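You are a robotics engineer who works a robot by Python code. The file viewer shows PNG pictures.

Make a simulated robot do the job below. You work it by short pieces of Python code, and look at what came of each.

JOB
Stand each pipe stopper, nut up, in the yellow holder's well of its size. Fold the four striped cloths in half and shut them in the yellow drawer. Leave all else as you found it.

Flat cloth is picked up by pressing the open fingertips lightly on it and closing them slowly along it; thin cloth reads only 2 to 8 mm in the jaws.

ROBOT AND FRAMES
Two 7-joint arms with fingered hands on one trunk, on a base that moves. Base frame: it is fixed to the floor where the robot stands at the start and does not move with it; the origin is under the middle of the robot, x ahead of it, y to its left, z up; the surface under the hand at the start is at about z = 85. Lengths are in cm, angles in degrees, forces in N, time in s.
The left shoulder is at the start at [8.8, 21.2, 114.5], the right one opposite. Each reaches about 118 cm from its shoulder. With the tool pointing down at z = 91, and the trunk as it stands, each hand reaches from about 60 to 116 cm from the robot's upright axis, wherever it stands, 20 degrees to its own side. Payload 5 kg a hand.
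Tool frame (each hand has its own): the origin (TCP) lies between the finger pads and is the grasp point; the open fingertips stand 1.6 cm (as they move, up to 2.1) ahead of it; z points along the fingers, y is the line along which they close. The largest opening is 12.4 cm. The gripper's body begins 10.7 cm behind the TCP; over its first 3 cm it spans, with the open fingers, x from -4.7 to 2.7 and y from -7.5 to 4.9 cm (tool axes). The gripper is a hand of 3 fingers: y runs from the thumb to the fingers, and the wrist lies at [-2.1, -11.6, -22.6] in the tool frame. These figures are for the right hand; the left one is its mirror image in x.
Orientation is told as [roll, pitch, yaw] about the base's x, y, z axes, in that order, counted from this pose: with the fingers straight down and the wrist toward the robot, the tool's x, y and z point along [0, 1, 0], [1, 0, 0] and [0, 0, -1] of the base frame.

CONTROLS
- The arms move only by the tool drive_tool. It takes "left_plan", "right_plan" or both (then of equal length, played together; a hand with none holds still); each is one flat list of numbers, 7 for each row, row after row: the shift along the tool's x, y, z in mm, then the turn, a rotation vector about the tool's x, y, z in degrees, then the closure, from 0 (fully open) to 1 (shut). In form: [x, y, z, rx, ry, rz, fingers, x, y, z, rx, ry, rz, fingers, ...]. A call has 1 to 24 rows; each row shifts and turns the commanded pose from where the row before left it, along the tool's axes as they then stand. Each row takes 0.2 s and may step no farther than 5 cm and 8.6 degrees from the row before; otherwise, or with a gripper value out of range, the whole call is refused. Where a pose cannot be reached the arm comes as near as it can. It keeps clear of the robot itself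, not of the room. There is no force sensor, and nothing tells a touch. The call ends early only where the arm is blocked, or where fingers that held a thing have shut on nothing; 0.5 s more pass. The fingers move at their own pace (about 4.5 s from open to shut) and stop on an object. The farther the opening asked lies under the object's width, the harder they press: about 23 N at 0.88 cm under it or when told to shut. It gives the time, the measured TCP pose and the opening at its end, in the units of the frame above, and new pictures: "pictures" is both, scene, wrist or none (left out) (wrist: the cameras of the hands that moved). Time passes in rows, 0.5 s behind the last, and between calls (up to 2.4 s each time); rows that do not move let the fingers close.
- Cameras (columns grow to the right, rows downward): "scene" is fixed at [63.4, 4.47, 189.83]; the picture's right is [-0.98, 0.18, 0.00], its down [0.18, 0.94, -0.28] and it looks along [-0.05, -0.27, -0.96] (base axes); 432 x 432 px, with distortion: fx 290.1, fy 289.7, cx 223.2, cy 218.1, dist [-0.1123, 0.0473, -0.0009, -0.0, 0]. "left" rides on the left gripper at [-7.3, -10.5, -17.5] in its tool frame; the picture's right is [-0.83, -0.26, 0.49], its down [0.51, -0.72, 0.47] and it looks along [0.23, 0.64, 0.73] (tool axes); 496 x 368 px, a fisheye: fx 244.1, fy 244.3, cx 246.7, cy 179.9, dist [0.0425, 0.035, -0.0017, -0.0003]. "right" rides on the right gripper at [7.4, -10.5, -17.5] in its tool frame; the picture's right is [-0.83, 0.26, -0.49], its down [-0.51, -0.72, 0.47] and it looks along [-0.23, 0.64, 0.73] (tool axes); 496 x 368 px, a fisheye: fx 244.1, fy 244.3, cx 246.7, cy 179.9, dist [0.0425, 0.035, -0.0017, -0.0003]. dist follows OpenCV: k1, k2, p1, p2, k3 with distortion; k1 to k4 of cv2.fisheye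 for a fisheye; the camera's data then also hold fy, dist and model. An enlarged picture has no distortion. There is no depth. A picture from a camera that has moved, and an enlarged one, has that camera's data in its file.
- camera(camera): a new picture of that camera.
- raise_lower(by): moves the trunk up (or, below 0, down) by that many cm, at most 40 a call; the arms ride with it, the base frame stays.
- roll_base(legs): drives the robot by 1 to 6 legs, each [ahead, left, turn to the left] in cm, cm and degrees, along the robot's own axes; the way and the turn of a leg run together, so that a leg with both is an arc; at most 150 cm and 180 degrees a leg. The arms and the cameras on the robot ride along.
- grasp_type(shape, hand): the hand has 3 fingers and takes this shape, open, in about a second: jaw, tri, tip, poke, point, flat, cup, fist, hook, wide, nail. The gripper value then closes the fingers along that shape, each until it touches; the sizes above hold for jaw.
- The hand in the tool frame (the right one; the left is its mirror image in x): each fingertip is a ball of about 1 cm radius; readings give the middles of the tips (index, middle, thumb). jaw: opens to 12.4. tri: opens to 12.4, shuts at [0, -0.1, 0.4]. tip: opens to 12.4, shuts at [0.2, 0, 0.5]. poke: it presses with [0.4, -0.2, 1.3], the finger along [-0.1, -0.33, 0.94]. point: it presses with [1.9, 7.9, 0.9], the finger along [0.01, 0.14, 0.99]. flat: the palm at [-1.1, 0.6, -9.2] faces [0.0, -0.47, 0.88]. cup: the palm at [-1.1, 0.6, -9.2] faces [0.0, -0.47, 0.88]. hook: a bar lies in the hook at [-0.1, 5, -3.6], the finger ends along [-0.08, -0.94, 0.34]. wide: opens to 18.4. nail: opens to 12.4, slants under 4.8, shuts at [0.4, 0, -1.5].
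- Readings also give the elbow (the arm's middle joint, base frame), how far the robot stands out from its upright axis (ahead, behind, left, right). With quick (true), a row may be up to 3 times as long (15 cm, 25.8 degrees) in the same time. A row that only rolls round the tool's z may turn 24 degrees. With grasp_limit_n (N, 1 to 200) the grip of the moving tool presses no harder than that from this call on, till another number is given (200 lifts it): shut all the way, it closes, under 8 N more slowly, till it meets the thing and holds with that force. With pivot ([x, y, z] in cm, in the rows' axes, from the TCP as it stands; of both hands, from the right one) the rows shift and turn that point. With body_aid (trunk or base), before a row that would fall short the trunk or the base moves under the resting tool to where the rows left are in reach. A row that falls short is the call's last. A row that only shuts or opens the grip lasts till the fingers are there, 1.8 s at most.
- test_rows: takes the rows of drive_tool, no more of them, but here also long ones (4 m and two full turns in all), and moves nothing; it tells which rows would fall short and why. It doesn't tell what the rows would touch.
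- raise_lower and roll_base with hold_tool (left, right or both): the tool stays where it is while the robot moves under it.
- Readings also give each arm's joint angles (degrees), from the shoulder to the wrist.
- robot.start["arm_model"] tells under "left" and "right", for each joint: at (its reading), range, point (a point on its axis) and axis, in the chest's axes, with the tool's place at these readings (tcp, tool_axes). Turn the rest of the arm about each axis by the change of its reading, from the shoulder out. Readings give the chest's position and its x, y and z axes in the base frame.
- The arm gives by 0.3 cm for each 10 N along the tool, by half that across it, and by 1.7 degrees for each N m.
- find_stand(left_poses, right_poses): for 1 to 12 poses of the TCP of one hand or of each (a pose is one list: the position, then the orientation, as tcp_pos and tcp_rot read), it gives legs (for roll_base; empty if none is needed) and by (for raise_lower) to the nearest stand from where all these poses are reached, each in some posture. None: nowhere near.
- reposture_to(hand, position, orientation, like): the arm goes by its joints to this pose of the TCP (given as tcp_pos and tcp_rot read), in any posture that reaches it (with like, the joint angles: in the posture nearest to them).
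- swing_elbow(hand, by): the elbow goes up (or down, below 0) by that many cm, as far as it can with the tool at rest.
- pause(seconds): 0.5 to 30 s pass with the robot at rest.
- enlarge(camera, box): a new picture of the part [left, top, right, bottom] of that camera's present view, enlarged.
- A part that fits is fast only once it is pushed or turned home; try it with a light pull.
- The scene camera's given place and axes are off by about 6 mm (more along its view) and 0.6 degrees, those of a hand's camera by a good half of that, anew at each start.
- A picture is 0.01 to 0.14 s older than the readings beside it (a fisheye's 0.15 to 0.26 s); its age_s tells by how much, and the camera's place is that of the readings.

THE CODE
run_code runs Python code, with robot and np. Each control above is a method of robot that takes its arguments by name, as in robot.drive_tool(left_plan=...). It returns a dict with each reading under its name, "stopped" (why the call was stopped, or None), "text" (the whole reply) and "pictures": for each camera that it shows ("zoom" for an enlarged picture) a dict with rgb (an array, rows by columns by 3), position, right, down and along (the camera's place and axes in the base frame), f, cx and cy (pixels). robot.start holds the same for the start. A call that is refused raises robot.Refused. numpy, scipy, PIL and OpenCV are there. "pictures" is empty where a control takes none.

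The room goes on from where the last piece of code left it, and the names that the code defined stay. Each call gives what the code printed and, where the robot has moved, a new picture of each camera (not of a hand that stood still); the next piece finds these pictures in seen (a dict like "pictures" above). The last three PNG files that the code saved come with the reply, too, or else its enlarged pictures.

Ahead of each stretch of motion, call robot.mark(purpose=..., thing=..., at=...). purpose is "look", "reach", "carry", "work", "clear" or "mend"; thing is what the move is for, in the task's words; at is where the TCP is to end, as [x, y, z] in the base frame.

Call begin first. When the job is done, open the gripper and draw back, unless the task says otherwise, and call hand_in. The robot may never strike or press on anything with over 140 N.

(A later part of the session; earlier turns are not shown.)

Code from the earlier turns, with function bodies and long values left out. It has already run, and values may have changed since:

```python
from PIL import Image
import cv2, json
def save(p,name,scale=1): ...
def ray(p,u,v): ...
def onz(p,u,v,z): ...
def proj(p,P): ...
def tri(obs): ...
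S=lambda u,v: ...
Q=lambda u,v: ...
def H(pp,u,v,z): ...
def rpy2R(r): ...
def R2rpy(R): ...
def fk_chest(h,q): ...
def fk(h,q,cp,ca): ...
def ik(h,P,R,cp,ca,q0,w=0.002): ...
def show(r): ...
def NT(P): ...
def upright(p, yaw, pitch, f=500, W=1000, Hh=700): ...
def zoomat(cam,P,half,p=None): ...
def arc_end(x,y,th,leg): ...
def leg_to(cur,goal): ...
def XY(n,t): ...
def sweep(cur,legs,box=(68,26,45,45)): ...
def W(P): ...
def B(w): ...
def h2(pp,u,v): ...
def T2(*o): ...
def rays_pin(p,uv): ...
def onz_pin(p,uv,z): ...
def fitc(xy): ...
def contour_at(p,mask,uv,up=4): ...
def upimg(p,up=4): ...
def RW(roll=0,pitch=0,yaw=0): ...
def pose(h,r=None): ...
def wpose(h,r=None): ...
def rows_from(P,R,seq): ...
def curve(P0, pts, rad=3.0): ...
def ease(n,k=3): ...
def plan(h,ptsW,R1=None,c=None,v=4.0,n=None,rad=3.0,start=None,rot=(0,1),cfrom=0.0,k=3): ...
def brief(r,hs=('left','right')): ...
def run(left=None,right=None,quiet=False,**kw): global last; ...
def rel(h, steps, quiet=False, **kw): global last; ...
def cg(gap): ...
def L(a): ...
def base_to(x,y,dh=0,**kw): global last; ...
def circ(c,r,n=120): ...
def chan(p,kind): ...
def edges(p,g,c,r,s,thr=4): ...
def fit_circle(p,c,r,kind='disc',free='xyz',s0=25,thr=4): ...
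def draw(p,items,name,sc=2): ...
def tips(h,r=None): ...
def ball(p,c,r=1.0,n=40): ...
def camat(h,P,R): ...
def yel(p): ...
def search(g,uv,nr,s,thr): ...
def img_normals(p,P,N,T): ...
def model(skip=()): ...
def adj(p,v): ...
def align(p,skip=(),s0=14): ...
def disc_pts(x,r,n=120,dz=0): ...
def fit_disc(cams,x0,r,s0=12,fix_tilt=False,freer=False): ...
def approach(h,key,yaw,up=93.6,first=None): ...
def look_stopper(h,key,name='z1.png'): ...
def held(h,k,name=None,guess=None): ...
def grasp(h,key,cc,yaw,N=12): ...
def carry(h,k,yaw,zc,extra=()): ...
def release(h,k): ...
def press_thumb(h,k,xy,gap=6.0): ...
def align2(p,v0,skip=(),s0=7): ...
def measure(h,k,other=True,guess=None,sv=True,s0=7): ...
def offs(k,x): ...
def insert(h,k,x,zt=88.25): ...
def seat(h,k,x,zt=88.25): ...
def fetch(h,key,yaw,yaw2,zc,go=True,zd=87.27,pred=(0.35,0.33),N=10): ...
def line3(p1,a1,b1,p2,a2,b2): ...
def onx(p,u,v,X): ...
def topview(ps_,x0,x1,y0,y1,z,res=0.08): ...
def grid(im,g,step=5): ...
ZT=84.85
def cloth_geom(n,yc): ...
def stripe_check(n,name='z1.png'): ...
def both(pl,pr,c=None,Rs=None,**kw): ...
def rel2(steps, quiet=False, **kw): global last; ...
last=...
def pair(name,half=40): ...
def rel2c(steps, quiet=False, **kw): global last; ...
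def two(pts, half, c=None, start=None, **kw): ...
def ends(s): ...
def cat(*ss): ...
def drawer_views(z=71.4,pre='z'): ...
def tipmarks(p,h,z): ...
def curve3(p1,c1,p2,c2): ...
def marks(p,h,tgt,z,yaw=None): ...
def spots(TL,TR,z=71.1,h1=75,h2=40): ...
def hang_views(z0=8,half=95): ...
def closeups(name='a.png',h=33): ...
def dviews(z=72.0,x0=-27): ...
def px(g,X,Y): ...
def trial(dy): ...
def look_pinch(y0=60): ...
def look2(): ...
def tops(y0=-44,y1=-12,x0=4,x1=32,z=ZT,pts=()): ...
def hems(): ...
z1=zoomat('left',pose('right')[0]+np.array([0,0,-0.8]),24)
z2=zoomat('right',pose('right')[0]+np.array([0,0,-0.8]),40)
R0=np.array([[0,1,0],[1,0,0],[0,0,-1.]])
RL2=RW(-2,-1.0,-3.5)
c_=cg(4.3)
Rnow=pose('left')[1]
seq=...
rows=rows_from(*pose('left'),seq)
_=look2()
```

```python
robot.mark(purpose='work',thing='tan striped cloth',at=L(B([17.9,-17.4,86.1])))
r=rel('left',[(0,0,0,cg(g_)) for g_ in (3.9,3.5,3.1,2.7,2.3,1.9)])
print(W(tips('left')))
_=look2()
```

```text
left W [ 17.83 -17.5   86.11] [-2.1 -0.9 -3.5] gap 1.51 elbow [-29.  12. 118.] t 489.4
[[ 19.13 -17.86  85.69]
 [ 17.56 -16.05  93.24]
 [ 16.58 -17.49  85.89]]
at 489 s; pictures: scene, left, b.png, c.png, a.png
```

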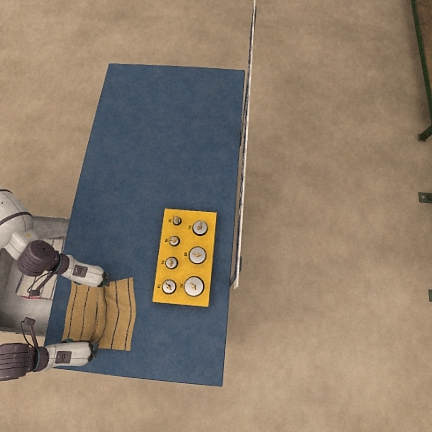

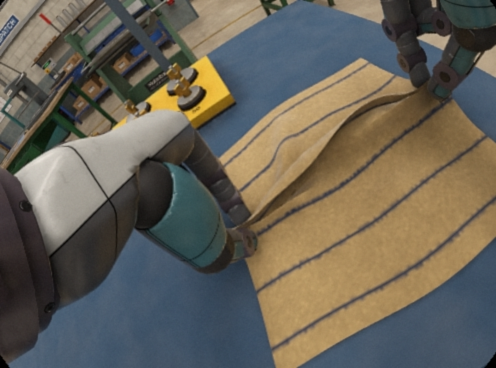

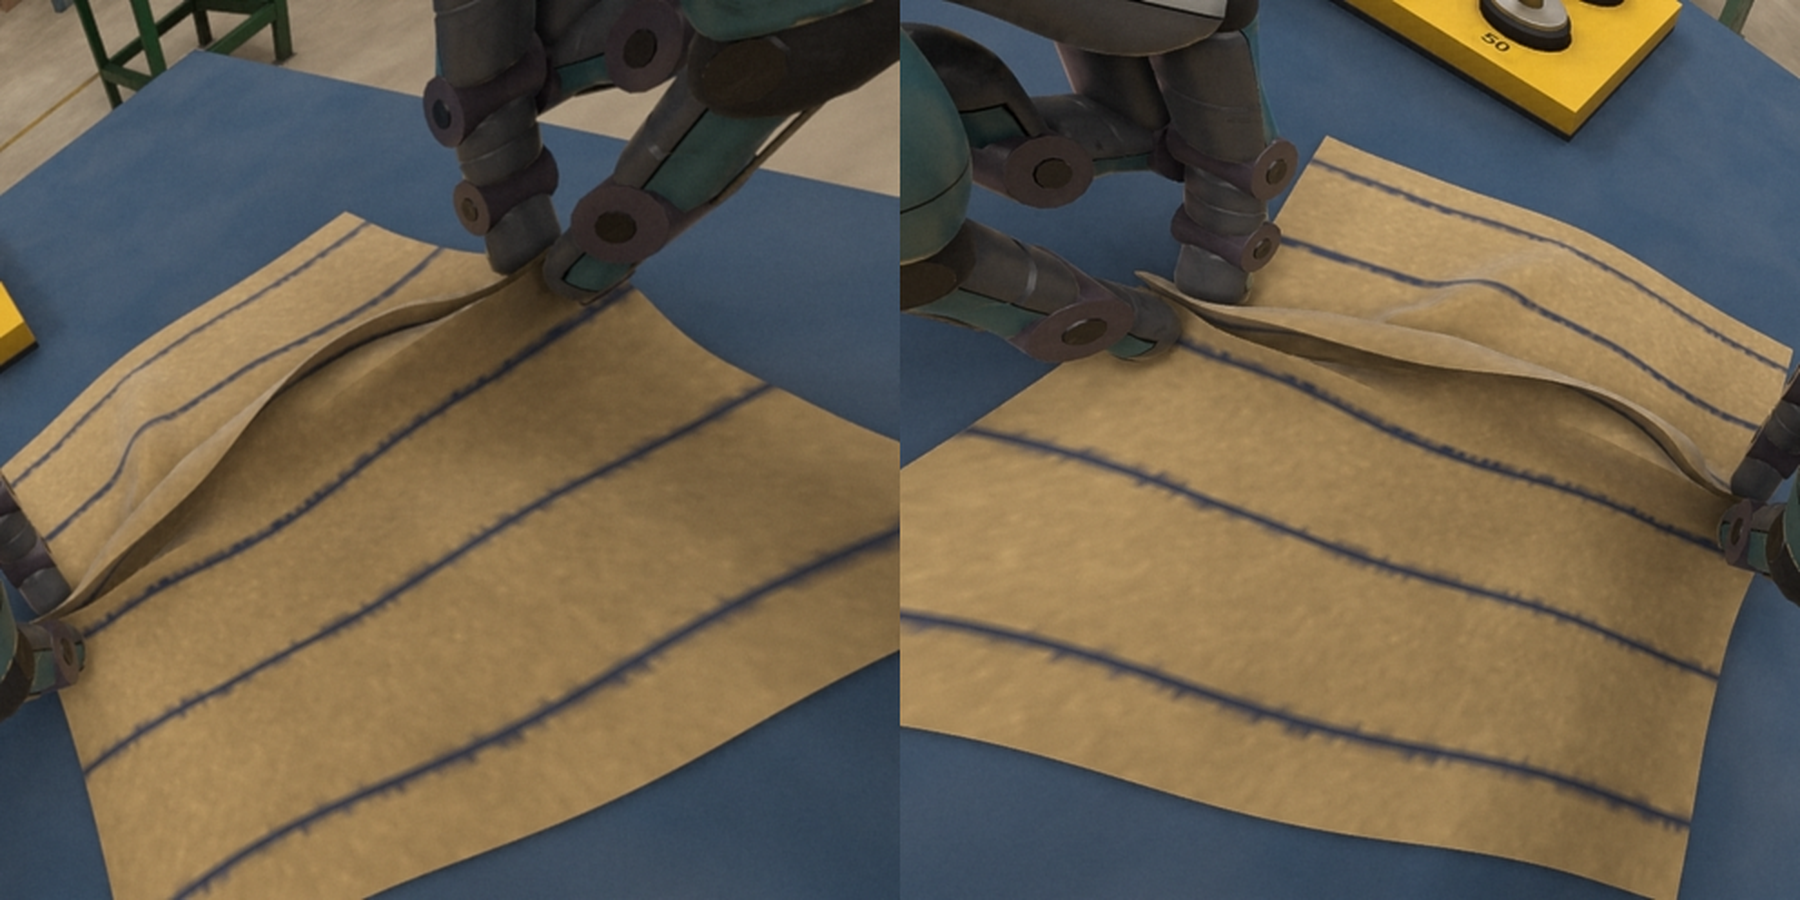

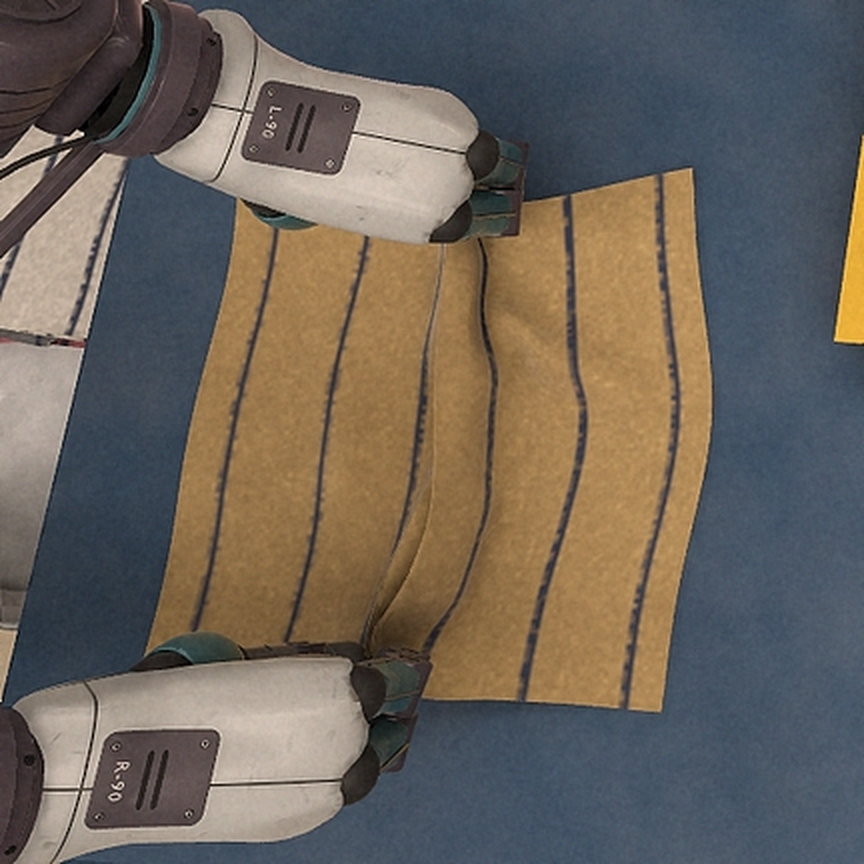

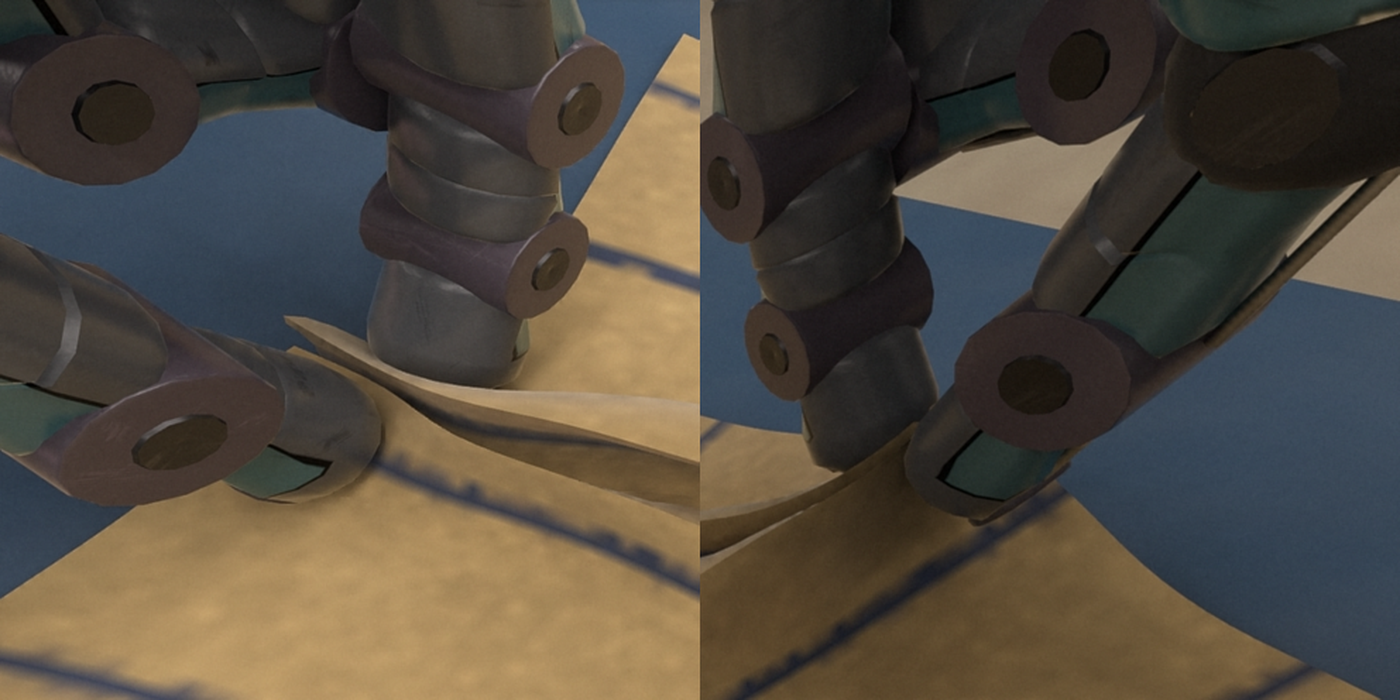

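```python
r=rel('left',[(0,0,0,cg(1.1)),(0,0,0,1.0),(0,0,0,1.0)],grasp_limit_n=14)
print(W(tips('left')))
r=rel('left',[(0,0,0.8,1.0),(0.2,0,1.0,1.0),(0.3,0,0.9,1.0),(0.2,0,0.4,1.0)])
print(W(tips('left')))
_=look2(); a,b,c=hems()
```

```text
left W [ 17.82 -17.49  86.16] [-2.1 -0.9 -3.5] gap 0.84 elbow [-29.  12. 118.] t 490.6
[[ 18.78 -17.85  85.89]
 [ 17.56 -16.04  93.29]
 [ 16.66 -17.5   85.88]]
left W [ 18.56 -17.37  88.97] [-2.  -0.9 -3.5] gap 0.7 elbow [-28.  12. 119.] t 491.7
[[ 19.51 -17.73  88.7 ]
 [ 18.29 -15.93  96.1 ]
 [ 17.53 -17.41  88.67]]
at 492 s; pictures: scene, left, b.png, a.png, c.png
```

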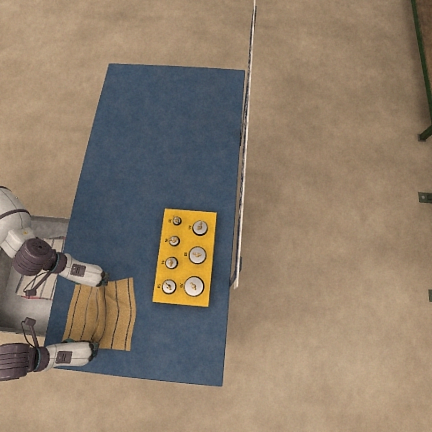

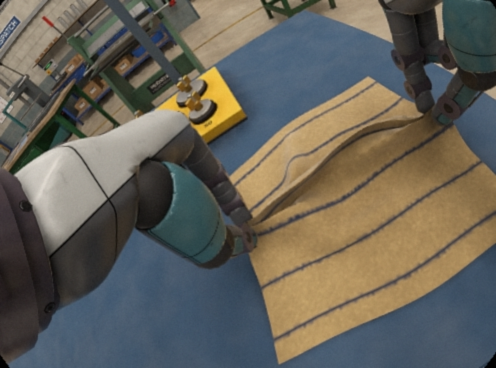

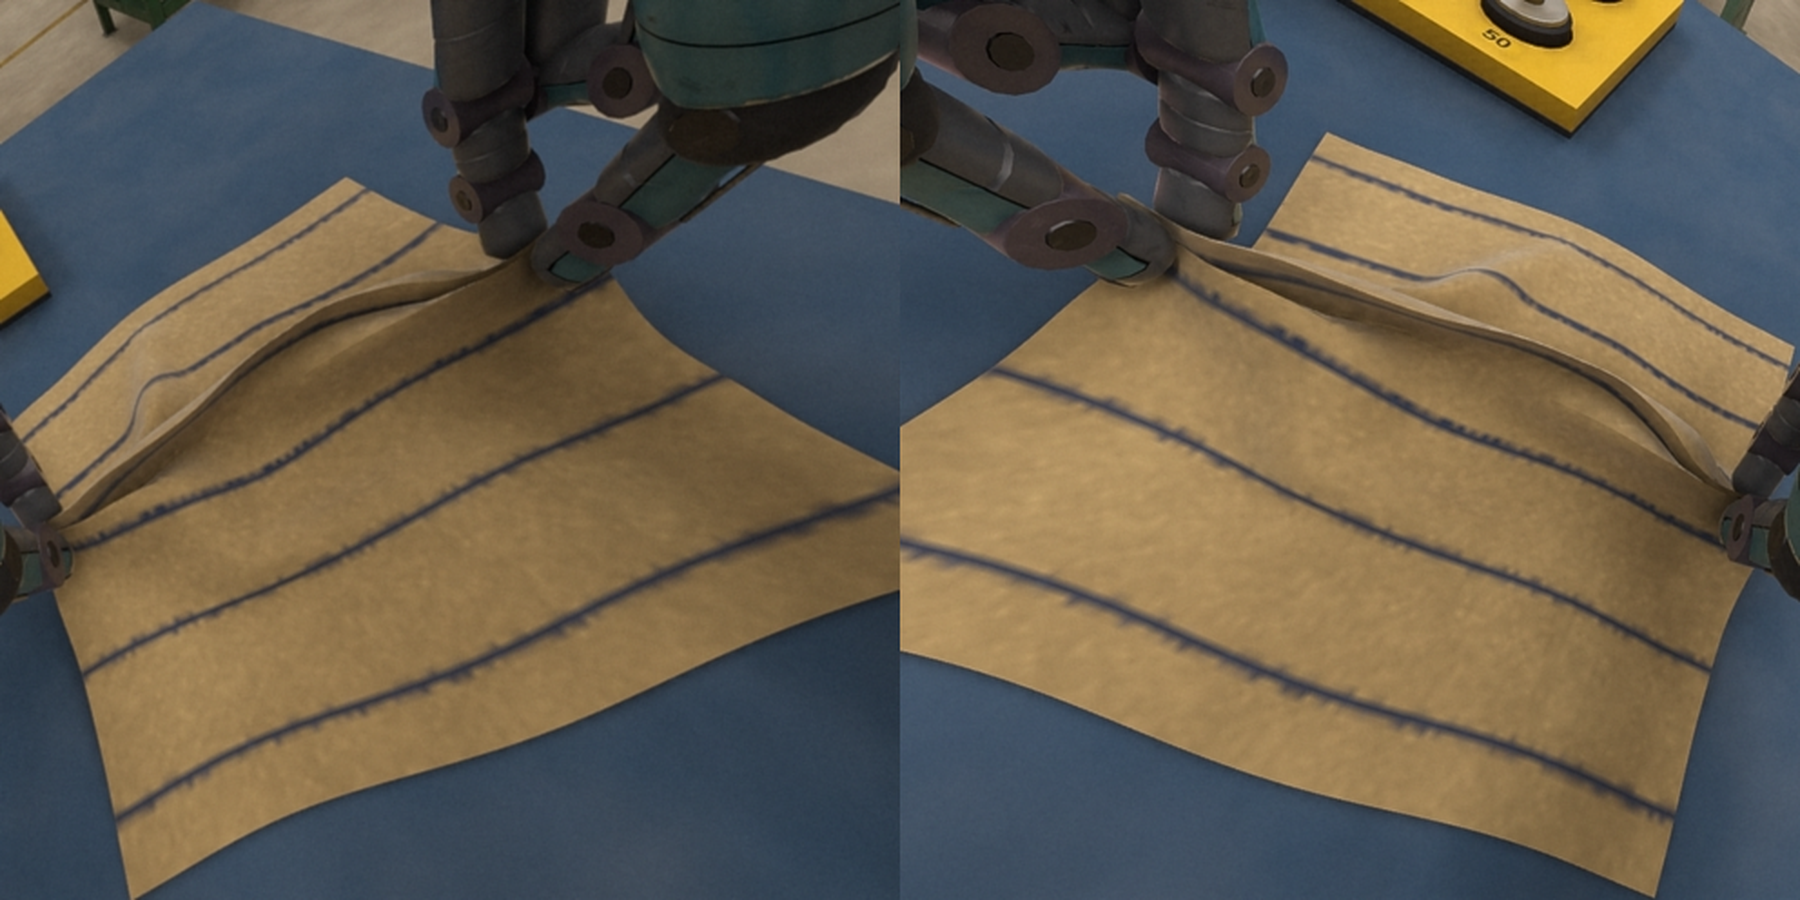

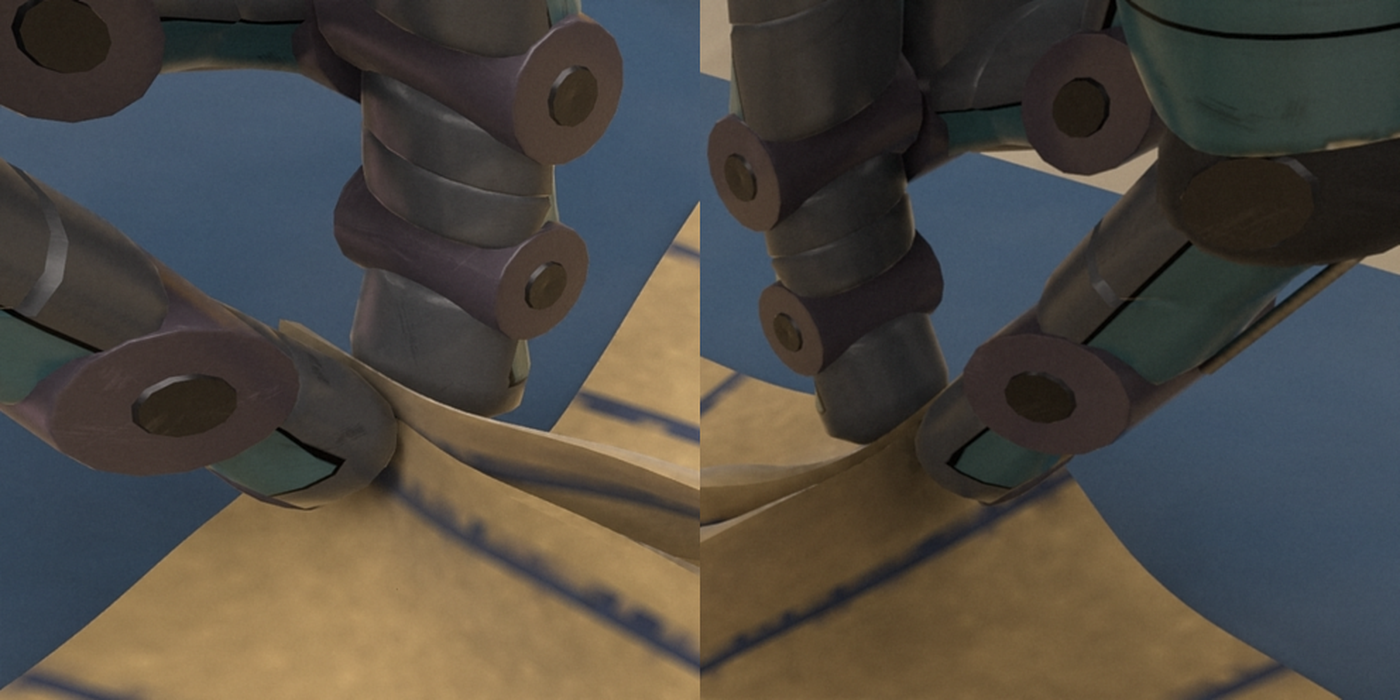

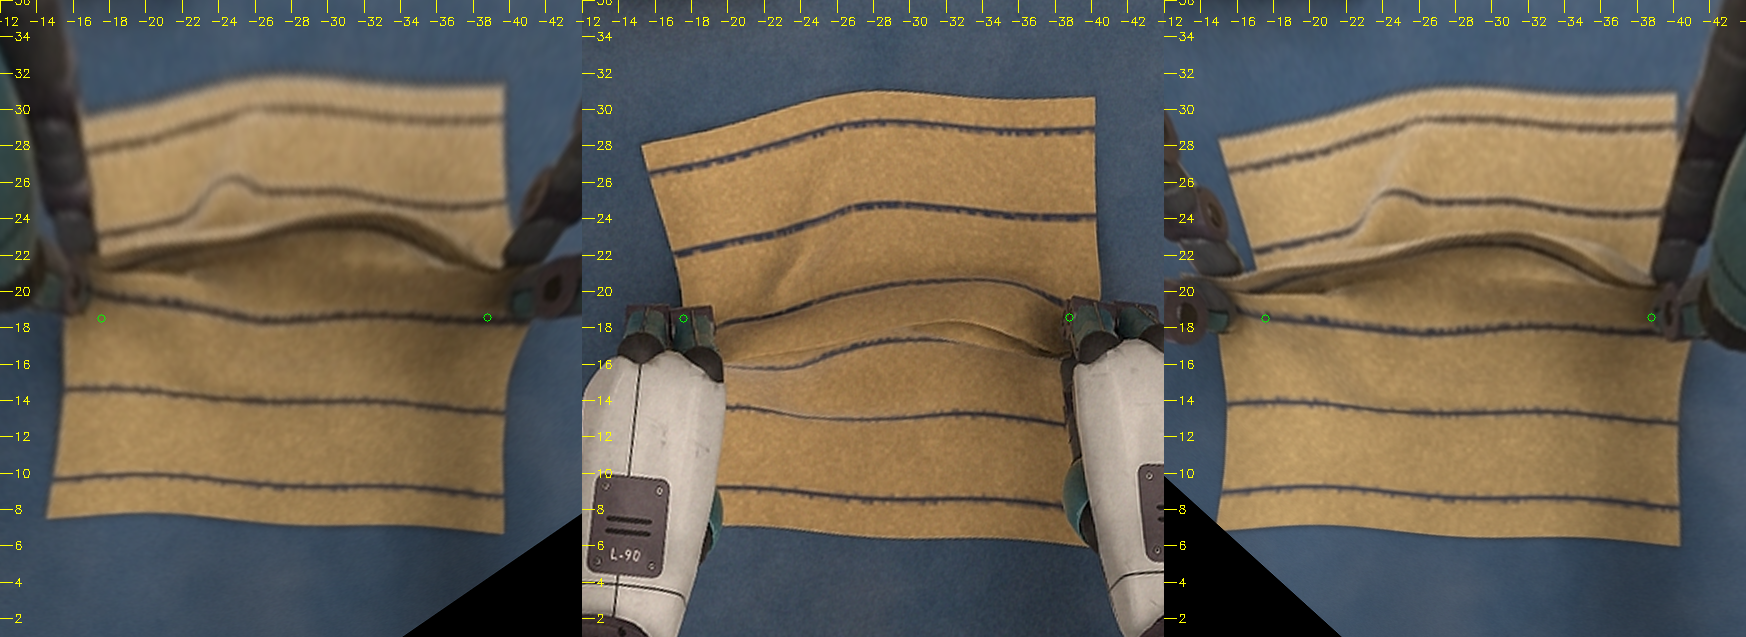

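```python
robot.mark(purpose='work',thing='tan striped cloth',at=L(B([18.5,-17.4,87.1])))
c_=cg(2.8)
r=rel2c([((0,0,0,c_),(0,0,0,c_)),((0,0,-1.0,c_),(0,0,-0.9,c_)),((0,0,-0.9,c_),(0,0,-0.8,c_))])
print(W(tips('left')),W(tips('right')))
_=look2()
```

```text
left W [ 18.55 -17.38  87.01] [-2.  -1.  -3.5] gap 2.94 elbow [-29.  11. 119.] t 494.2
right W [ 18.58 -38.99  87.42] [ 1.8  2.  -3.2] gap 3.02 elbow [-36. -48. 113.] t 494.2
[[ 20.96 -17.77  86.56]
 [ 18.05 -15.84  92.62]
 [ 16.05 -17.26  86.63]] [[ 21.07 -38.92  86.8 ]
 [ 18.18 -40.4   93.12]
 [ 16.14 -38.86  87.19]]
at 494 s; pictures: scene, right, left, b.png, c.png, a.png
```

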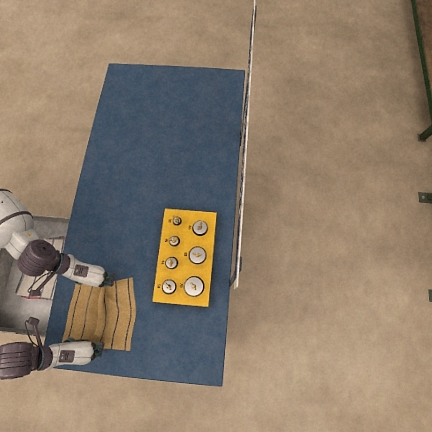

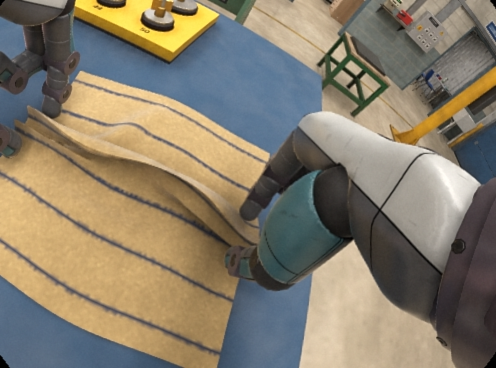

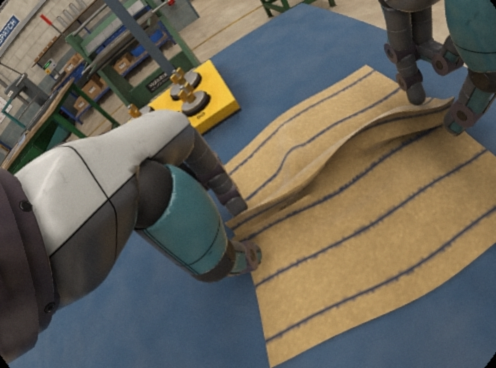

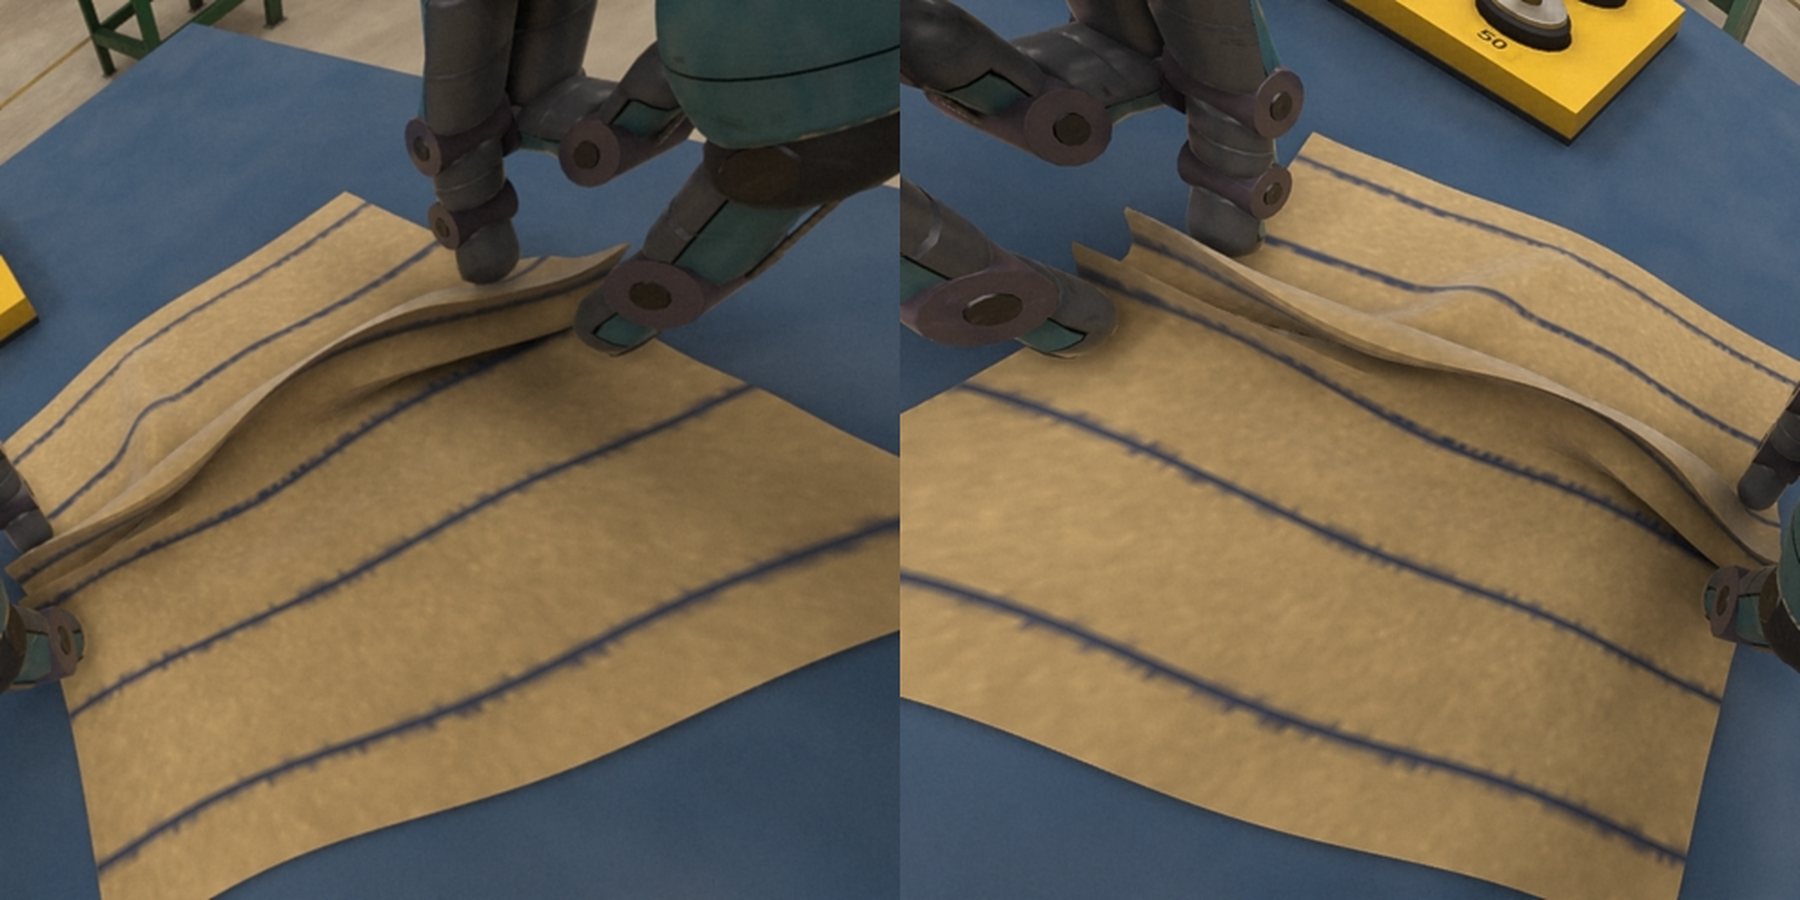

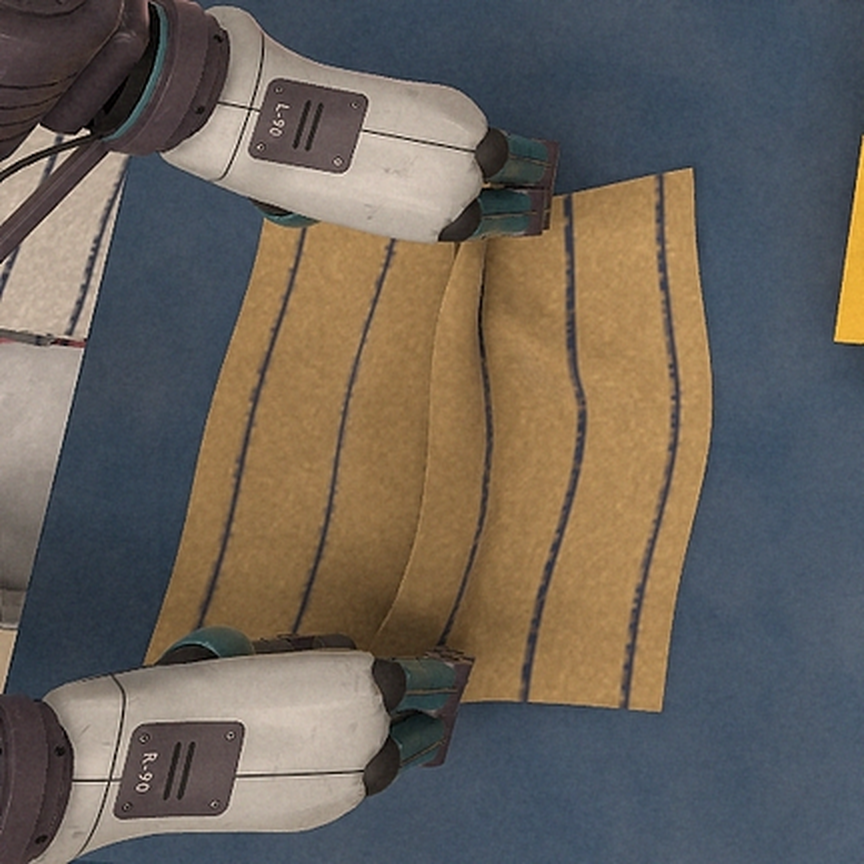

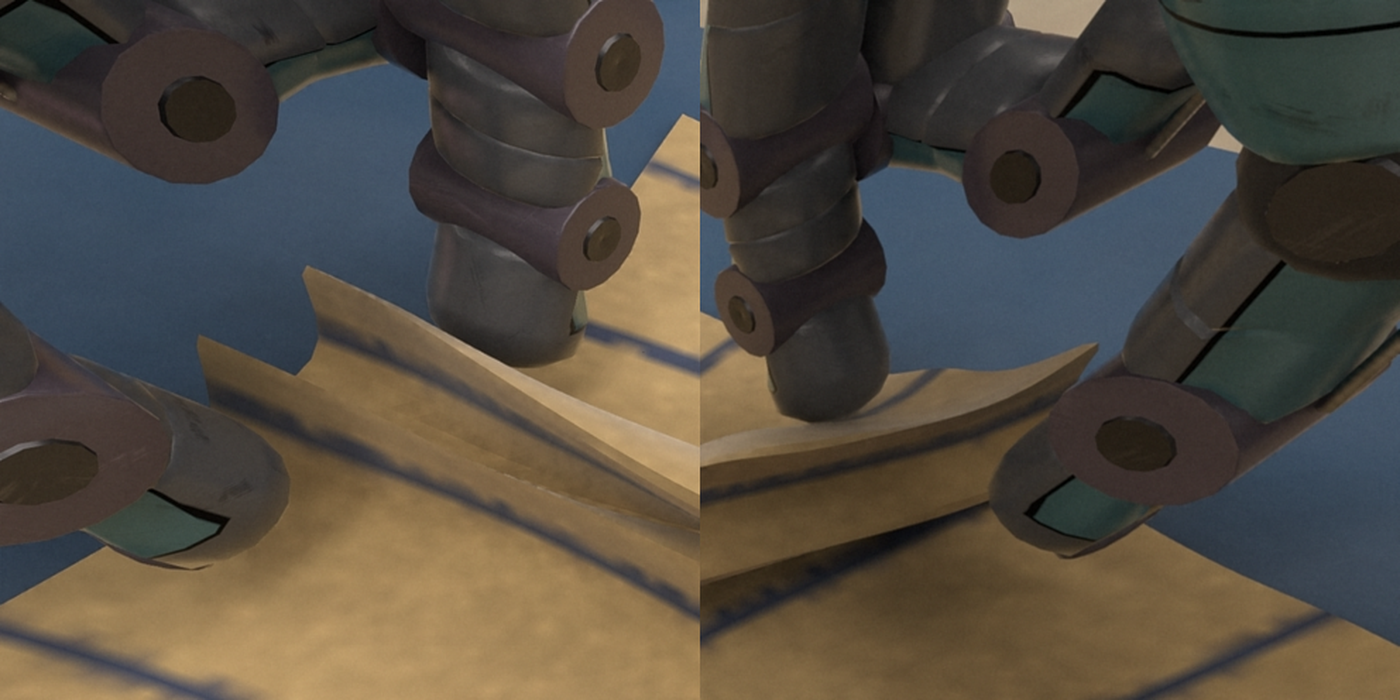

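```python
c_=cg(2.8)
st=[((0,0,-0.5,c_),(-0.2,0,-0.6,c_)),((0,0,0,c_),(-0.1,0,-0.35,c_))]+[((0,0,0,cg(g_)),(0,0,0,cg(g_))) for g_ in (2.3,1.8,1.3)]+[((0,0,0,1.0),(0,0,0,1.0))]*2
r=rel2c(st)
print(W(tips('left')),W(tips('right')))
closeups('a.png',42)
if not r['stopped']:
    r=rel2([((0,0,0.8),(0,0,0.8),1.0),((0,0,1.2),(0.1,0,1.3),1.0),((0,0,0.7),(0.1,0,0.8),1.0)])
    print(W(tips('left')),W(tips('right')))
    Image.open('a.png').save('d.png')
    _=look2(); a,b,c=hems()
```

```text
left W [ 18.5  -17.42  86.54] [-2.  -1.  -3.5] gap 1.09 elbow [-29.  11. 118.] t 497.4
right W [ 18.27 -38.99  86.46] [ 1.8  2.  -3.2] gap 1.06 elbow [-36. -48. 113.] t 497.4
[[ 19.49 -17.93  86.34]
 [ 18.08 -15.81  93.45]
 [ 17.38 -17.42  86.3 ]] [[ 19.37 -38.68  85.97]
 [ 18.09 -40.45  93.51]
 [ 17.29 -38.89  86.33]]
left W [ 18.48 -17.39  89.21] [-2.  -0.9 -3.5] gap 1.01 elbow [-28.  12. 120.] t 499.1
right W [ 18.49 -38.94  89.32] [ 1.9  2.  -3.2] gap 1.01 elbow [-36. -48. 114.] t 499.1
[[ 19.46 -17.77  88.78]
 [ 18.17 -15.79  96.2 ]
 [ 17.36 -17.4   88.98]] [[ 19.53 -38.6   88.91]
 [ 18.32 -40.42  96.37]
 [ 17.41 -38.77  89.12]]
at 499 s; pictures: scene, right, left, b.png, a.png, c.png
```

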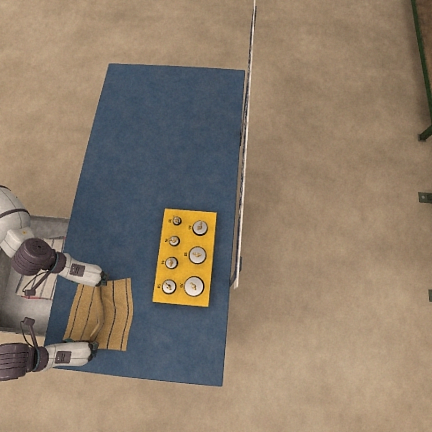

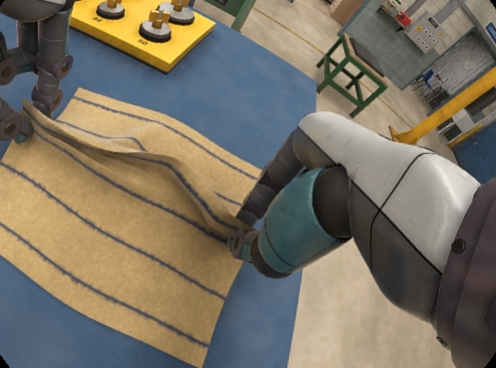

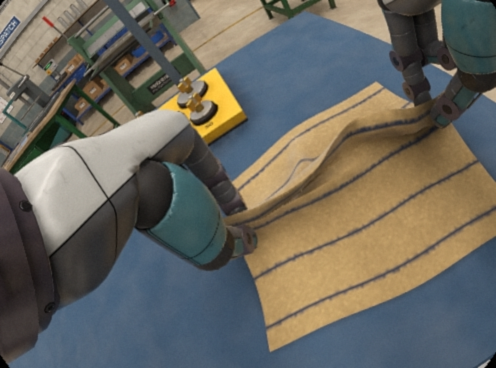

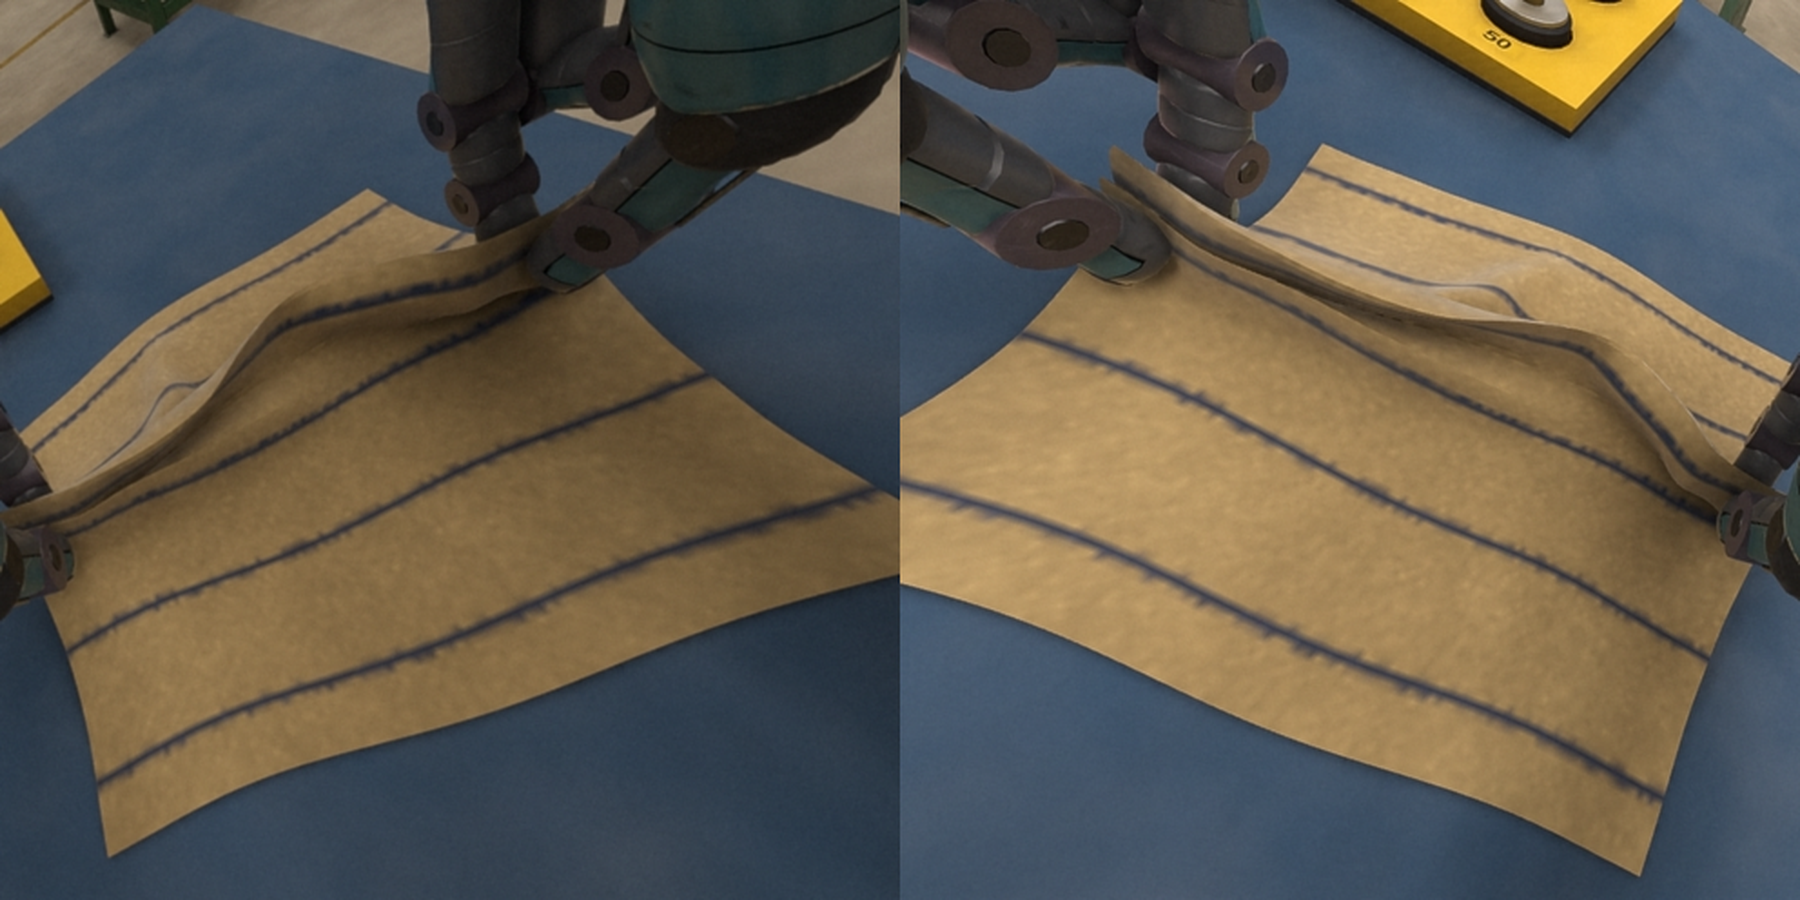

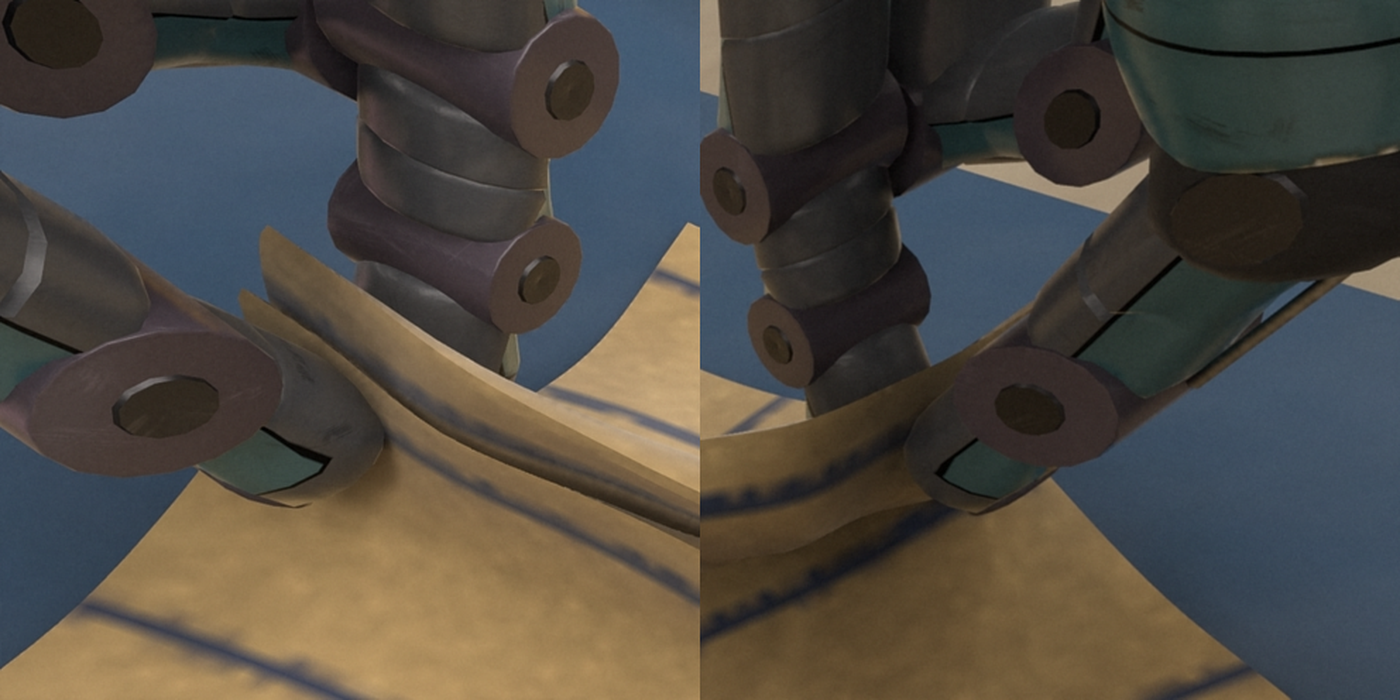

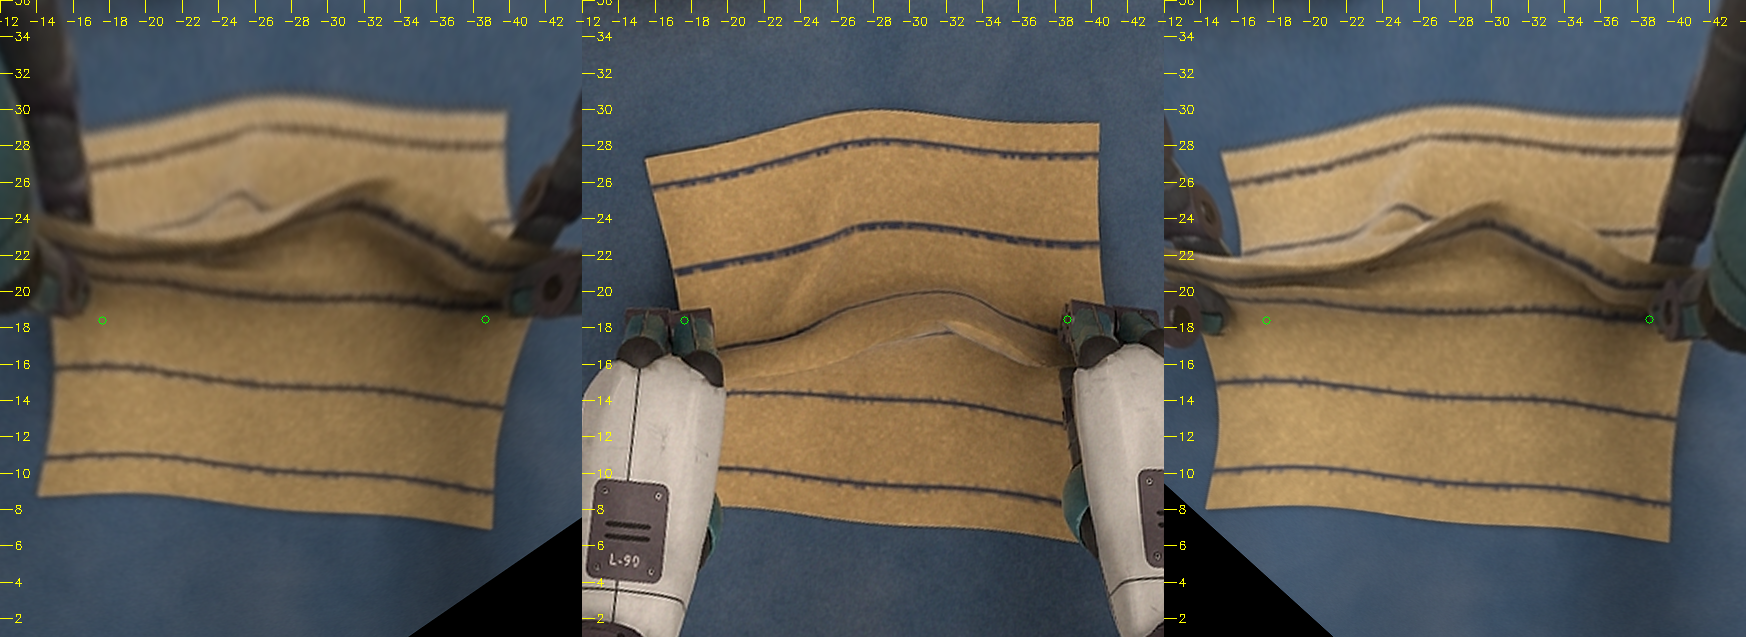

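```python
Image.open('d.png').save('b.png')
Pn=pose('right')[0]
z1=zoomat('left',Pn+B([-0.5,2,-1.5])-B([0,0,0]),30); z2=zoomat('right',Pn+B([-0.5,3,-1.5])-B([0,0,0]),45)
Image.fromarray(np.hstack([z1['rgb'],z2['rgb']])).resize((1400,700),Image.LANCZOS).save('a.png')
z3=zoomat('scene',Pn,16); save(z3,'c.png',2)
```

```text
at 499 s; pictures: b.png, a.png, c.png
```

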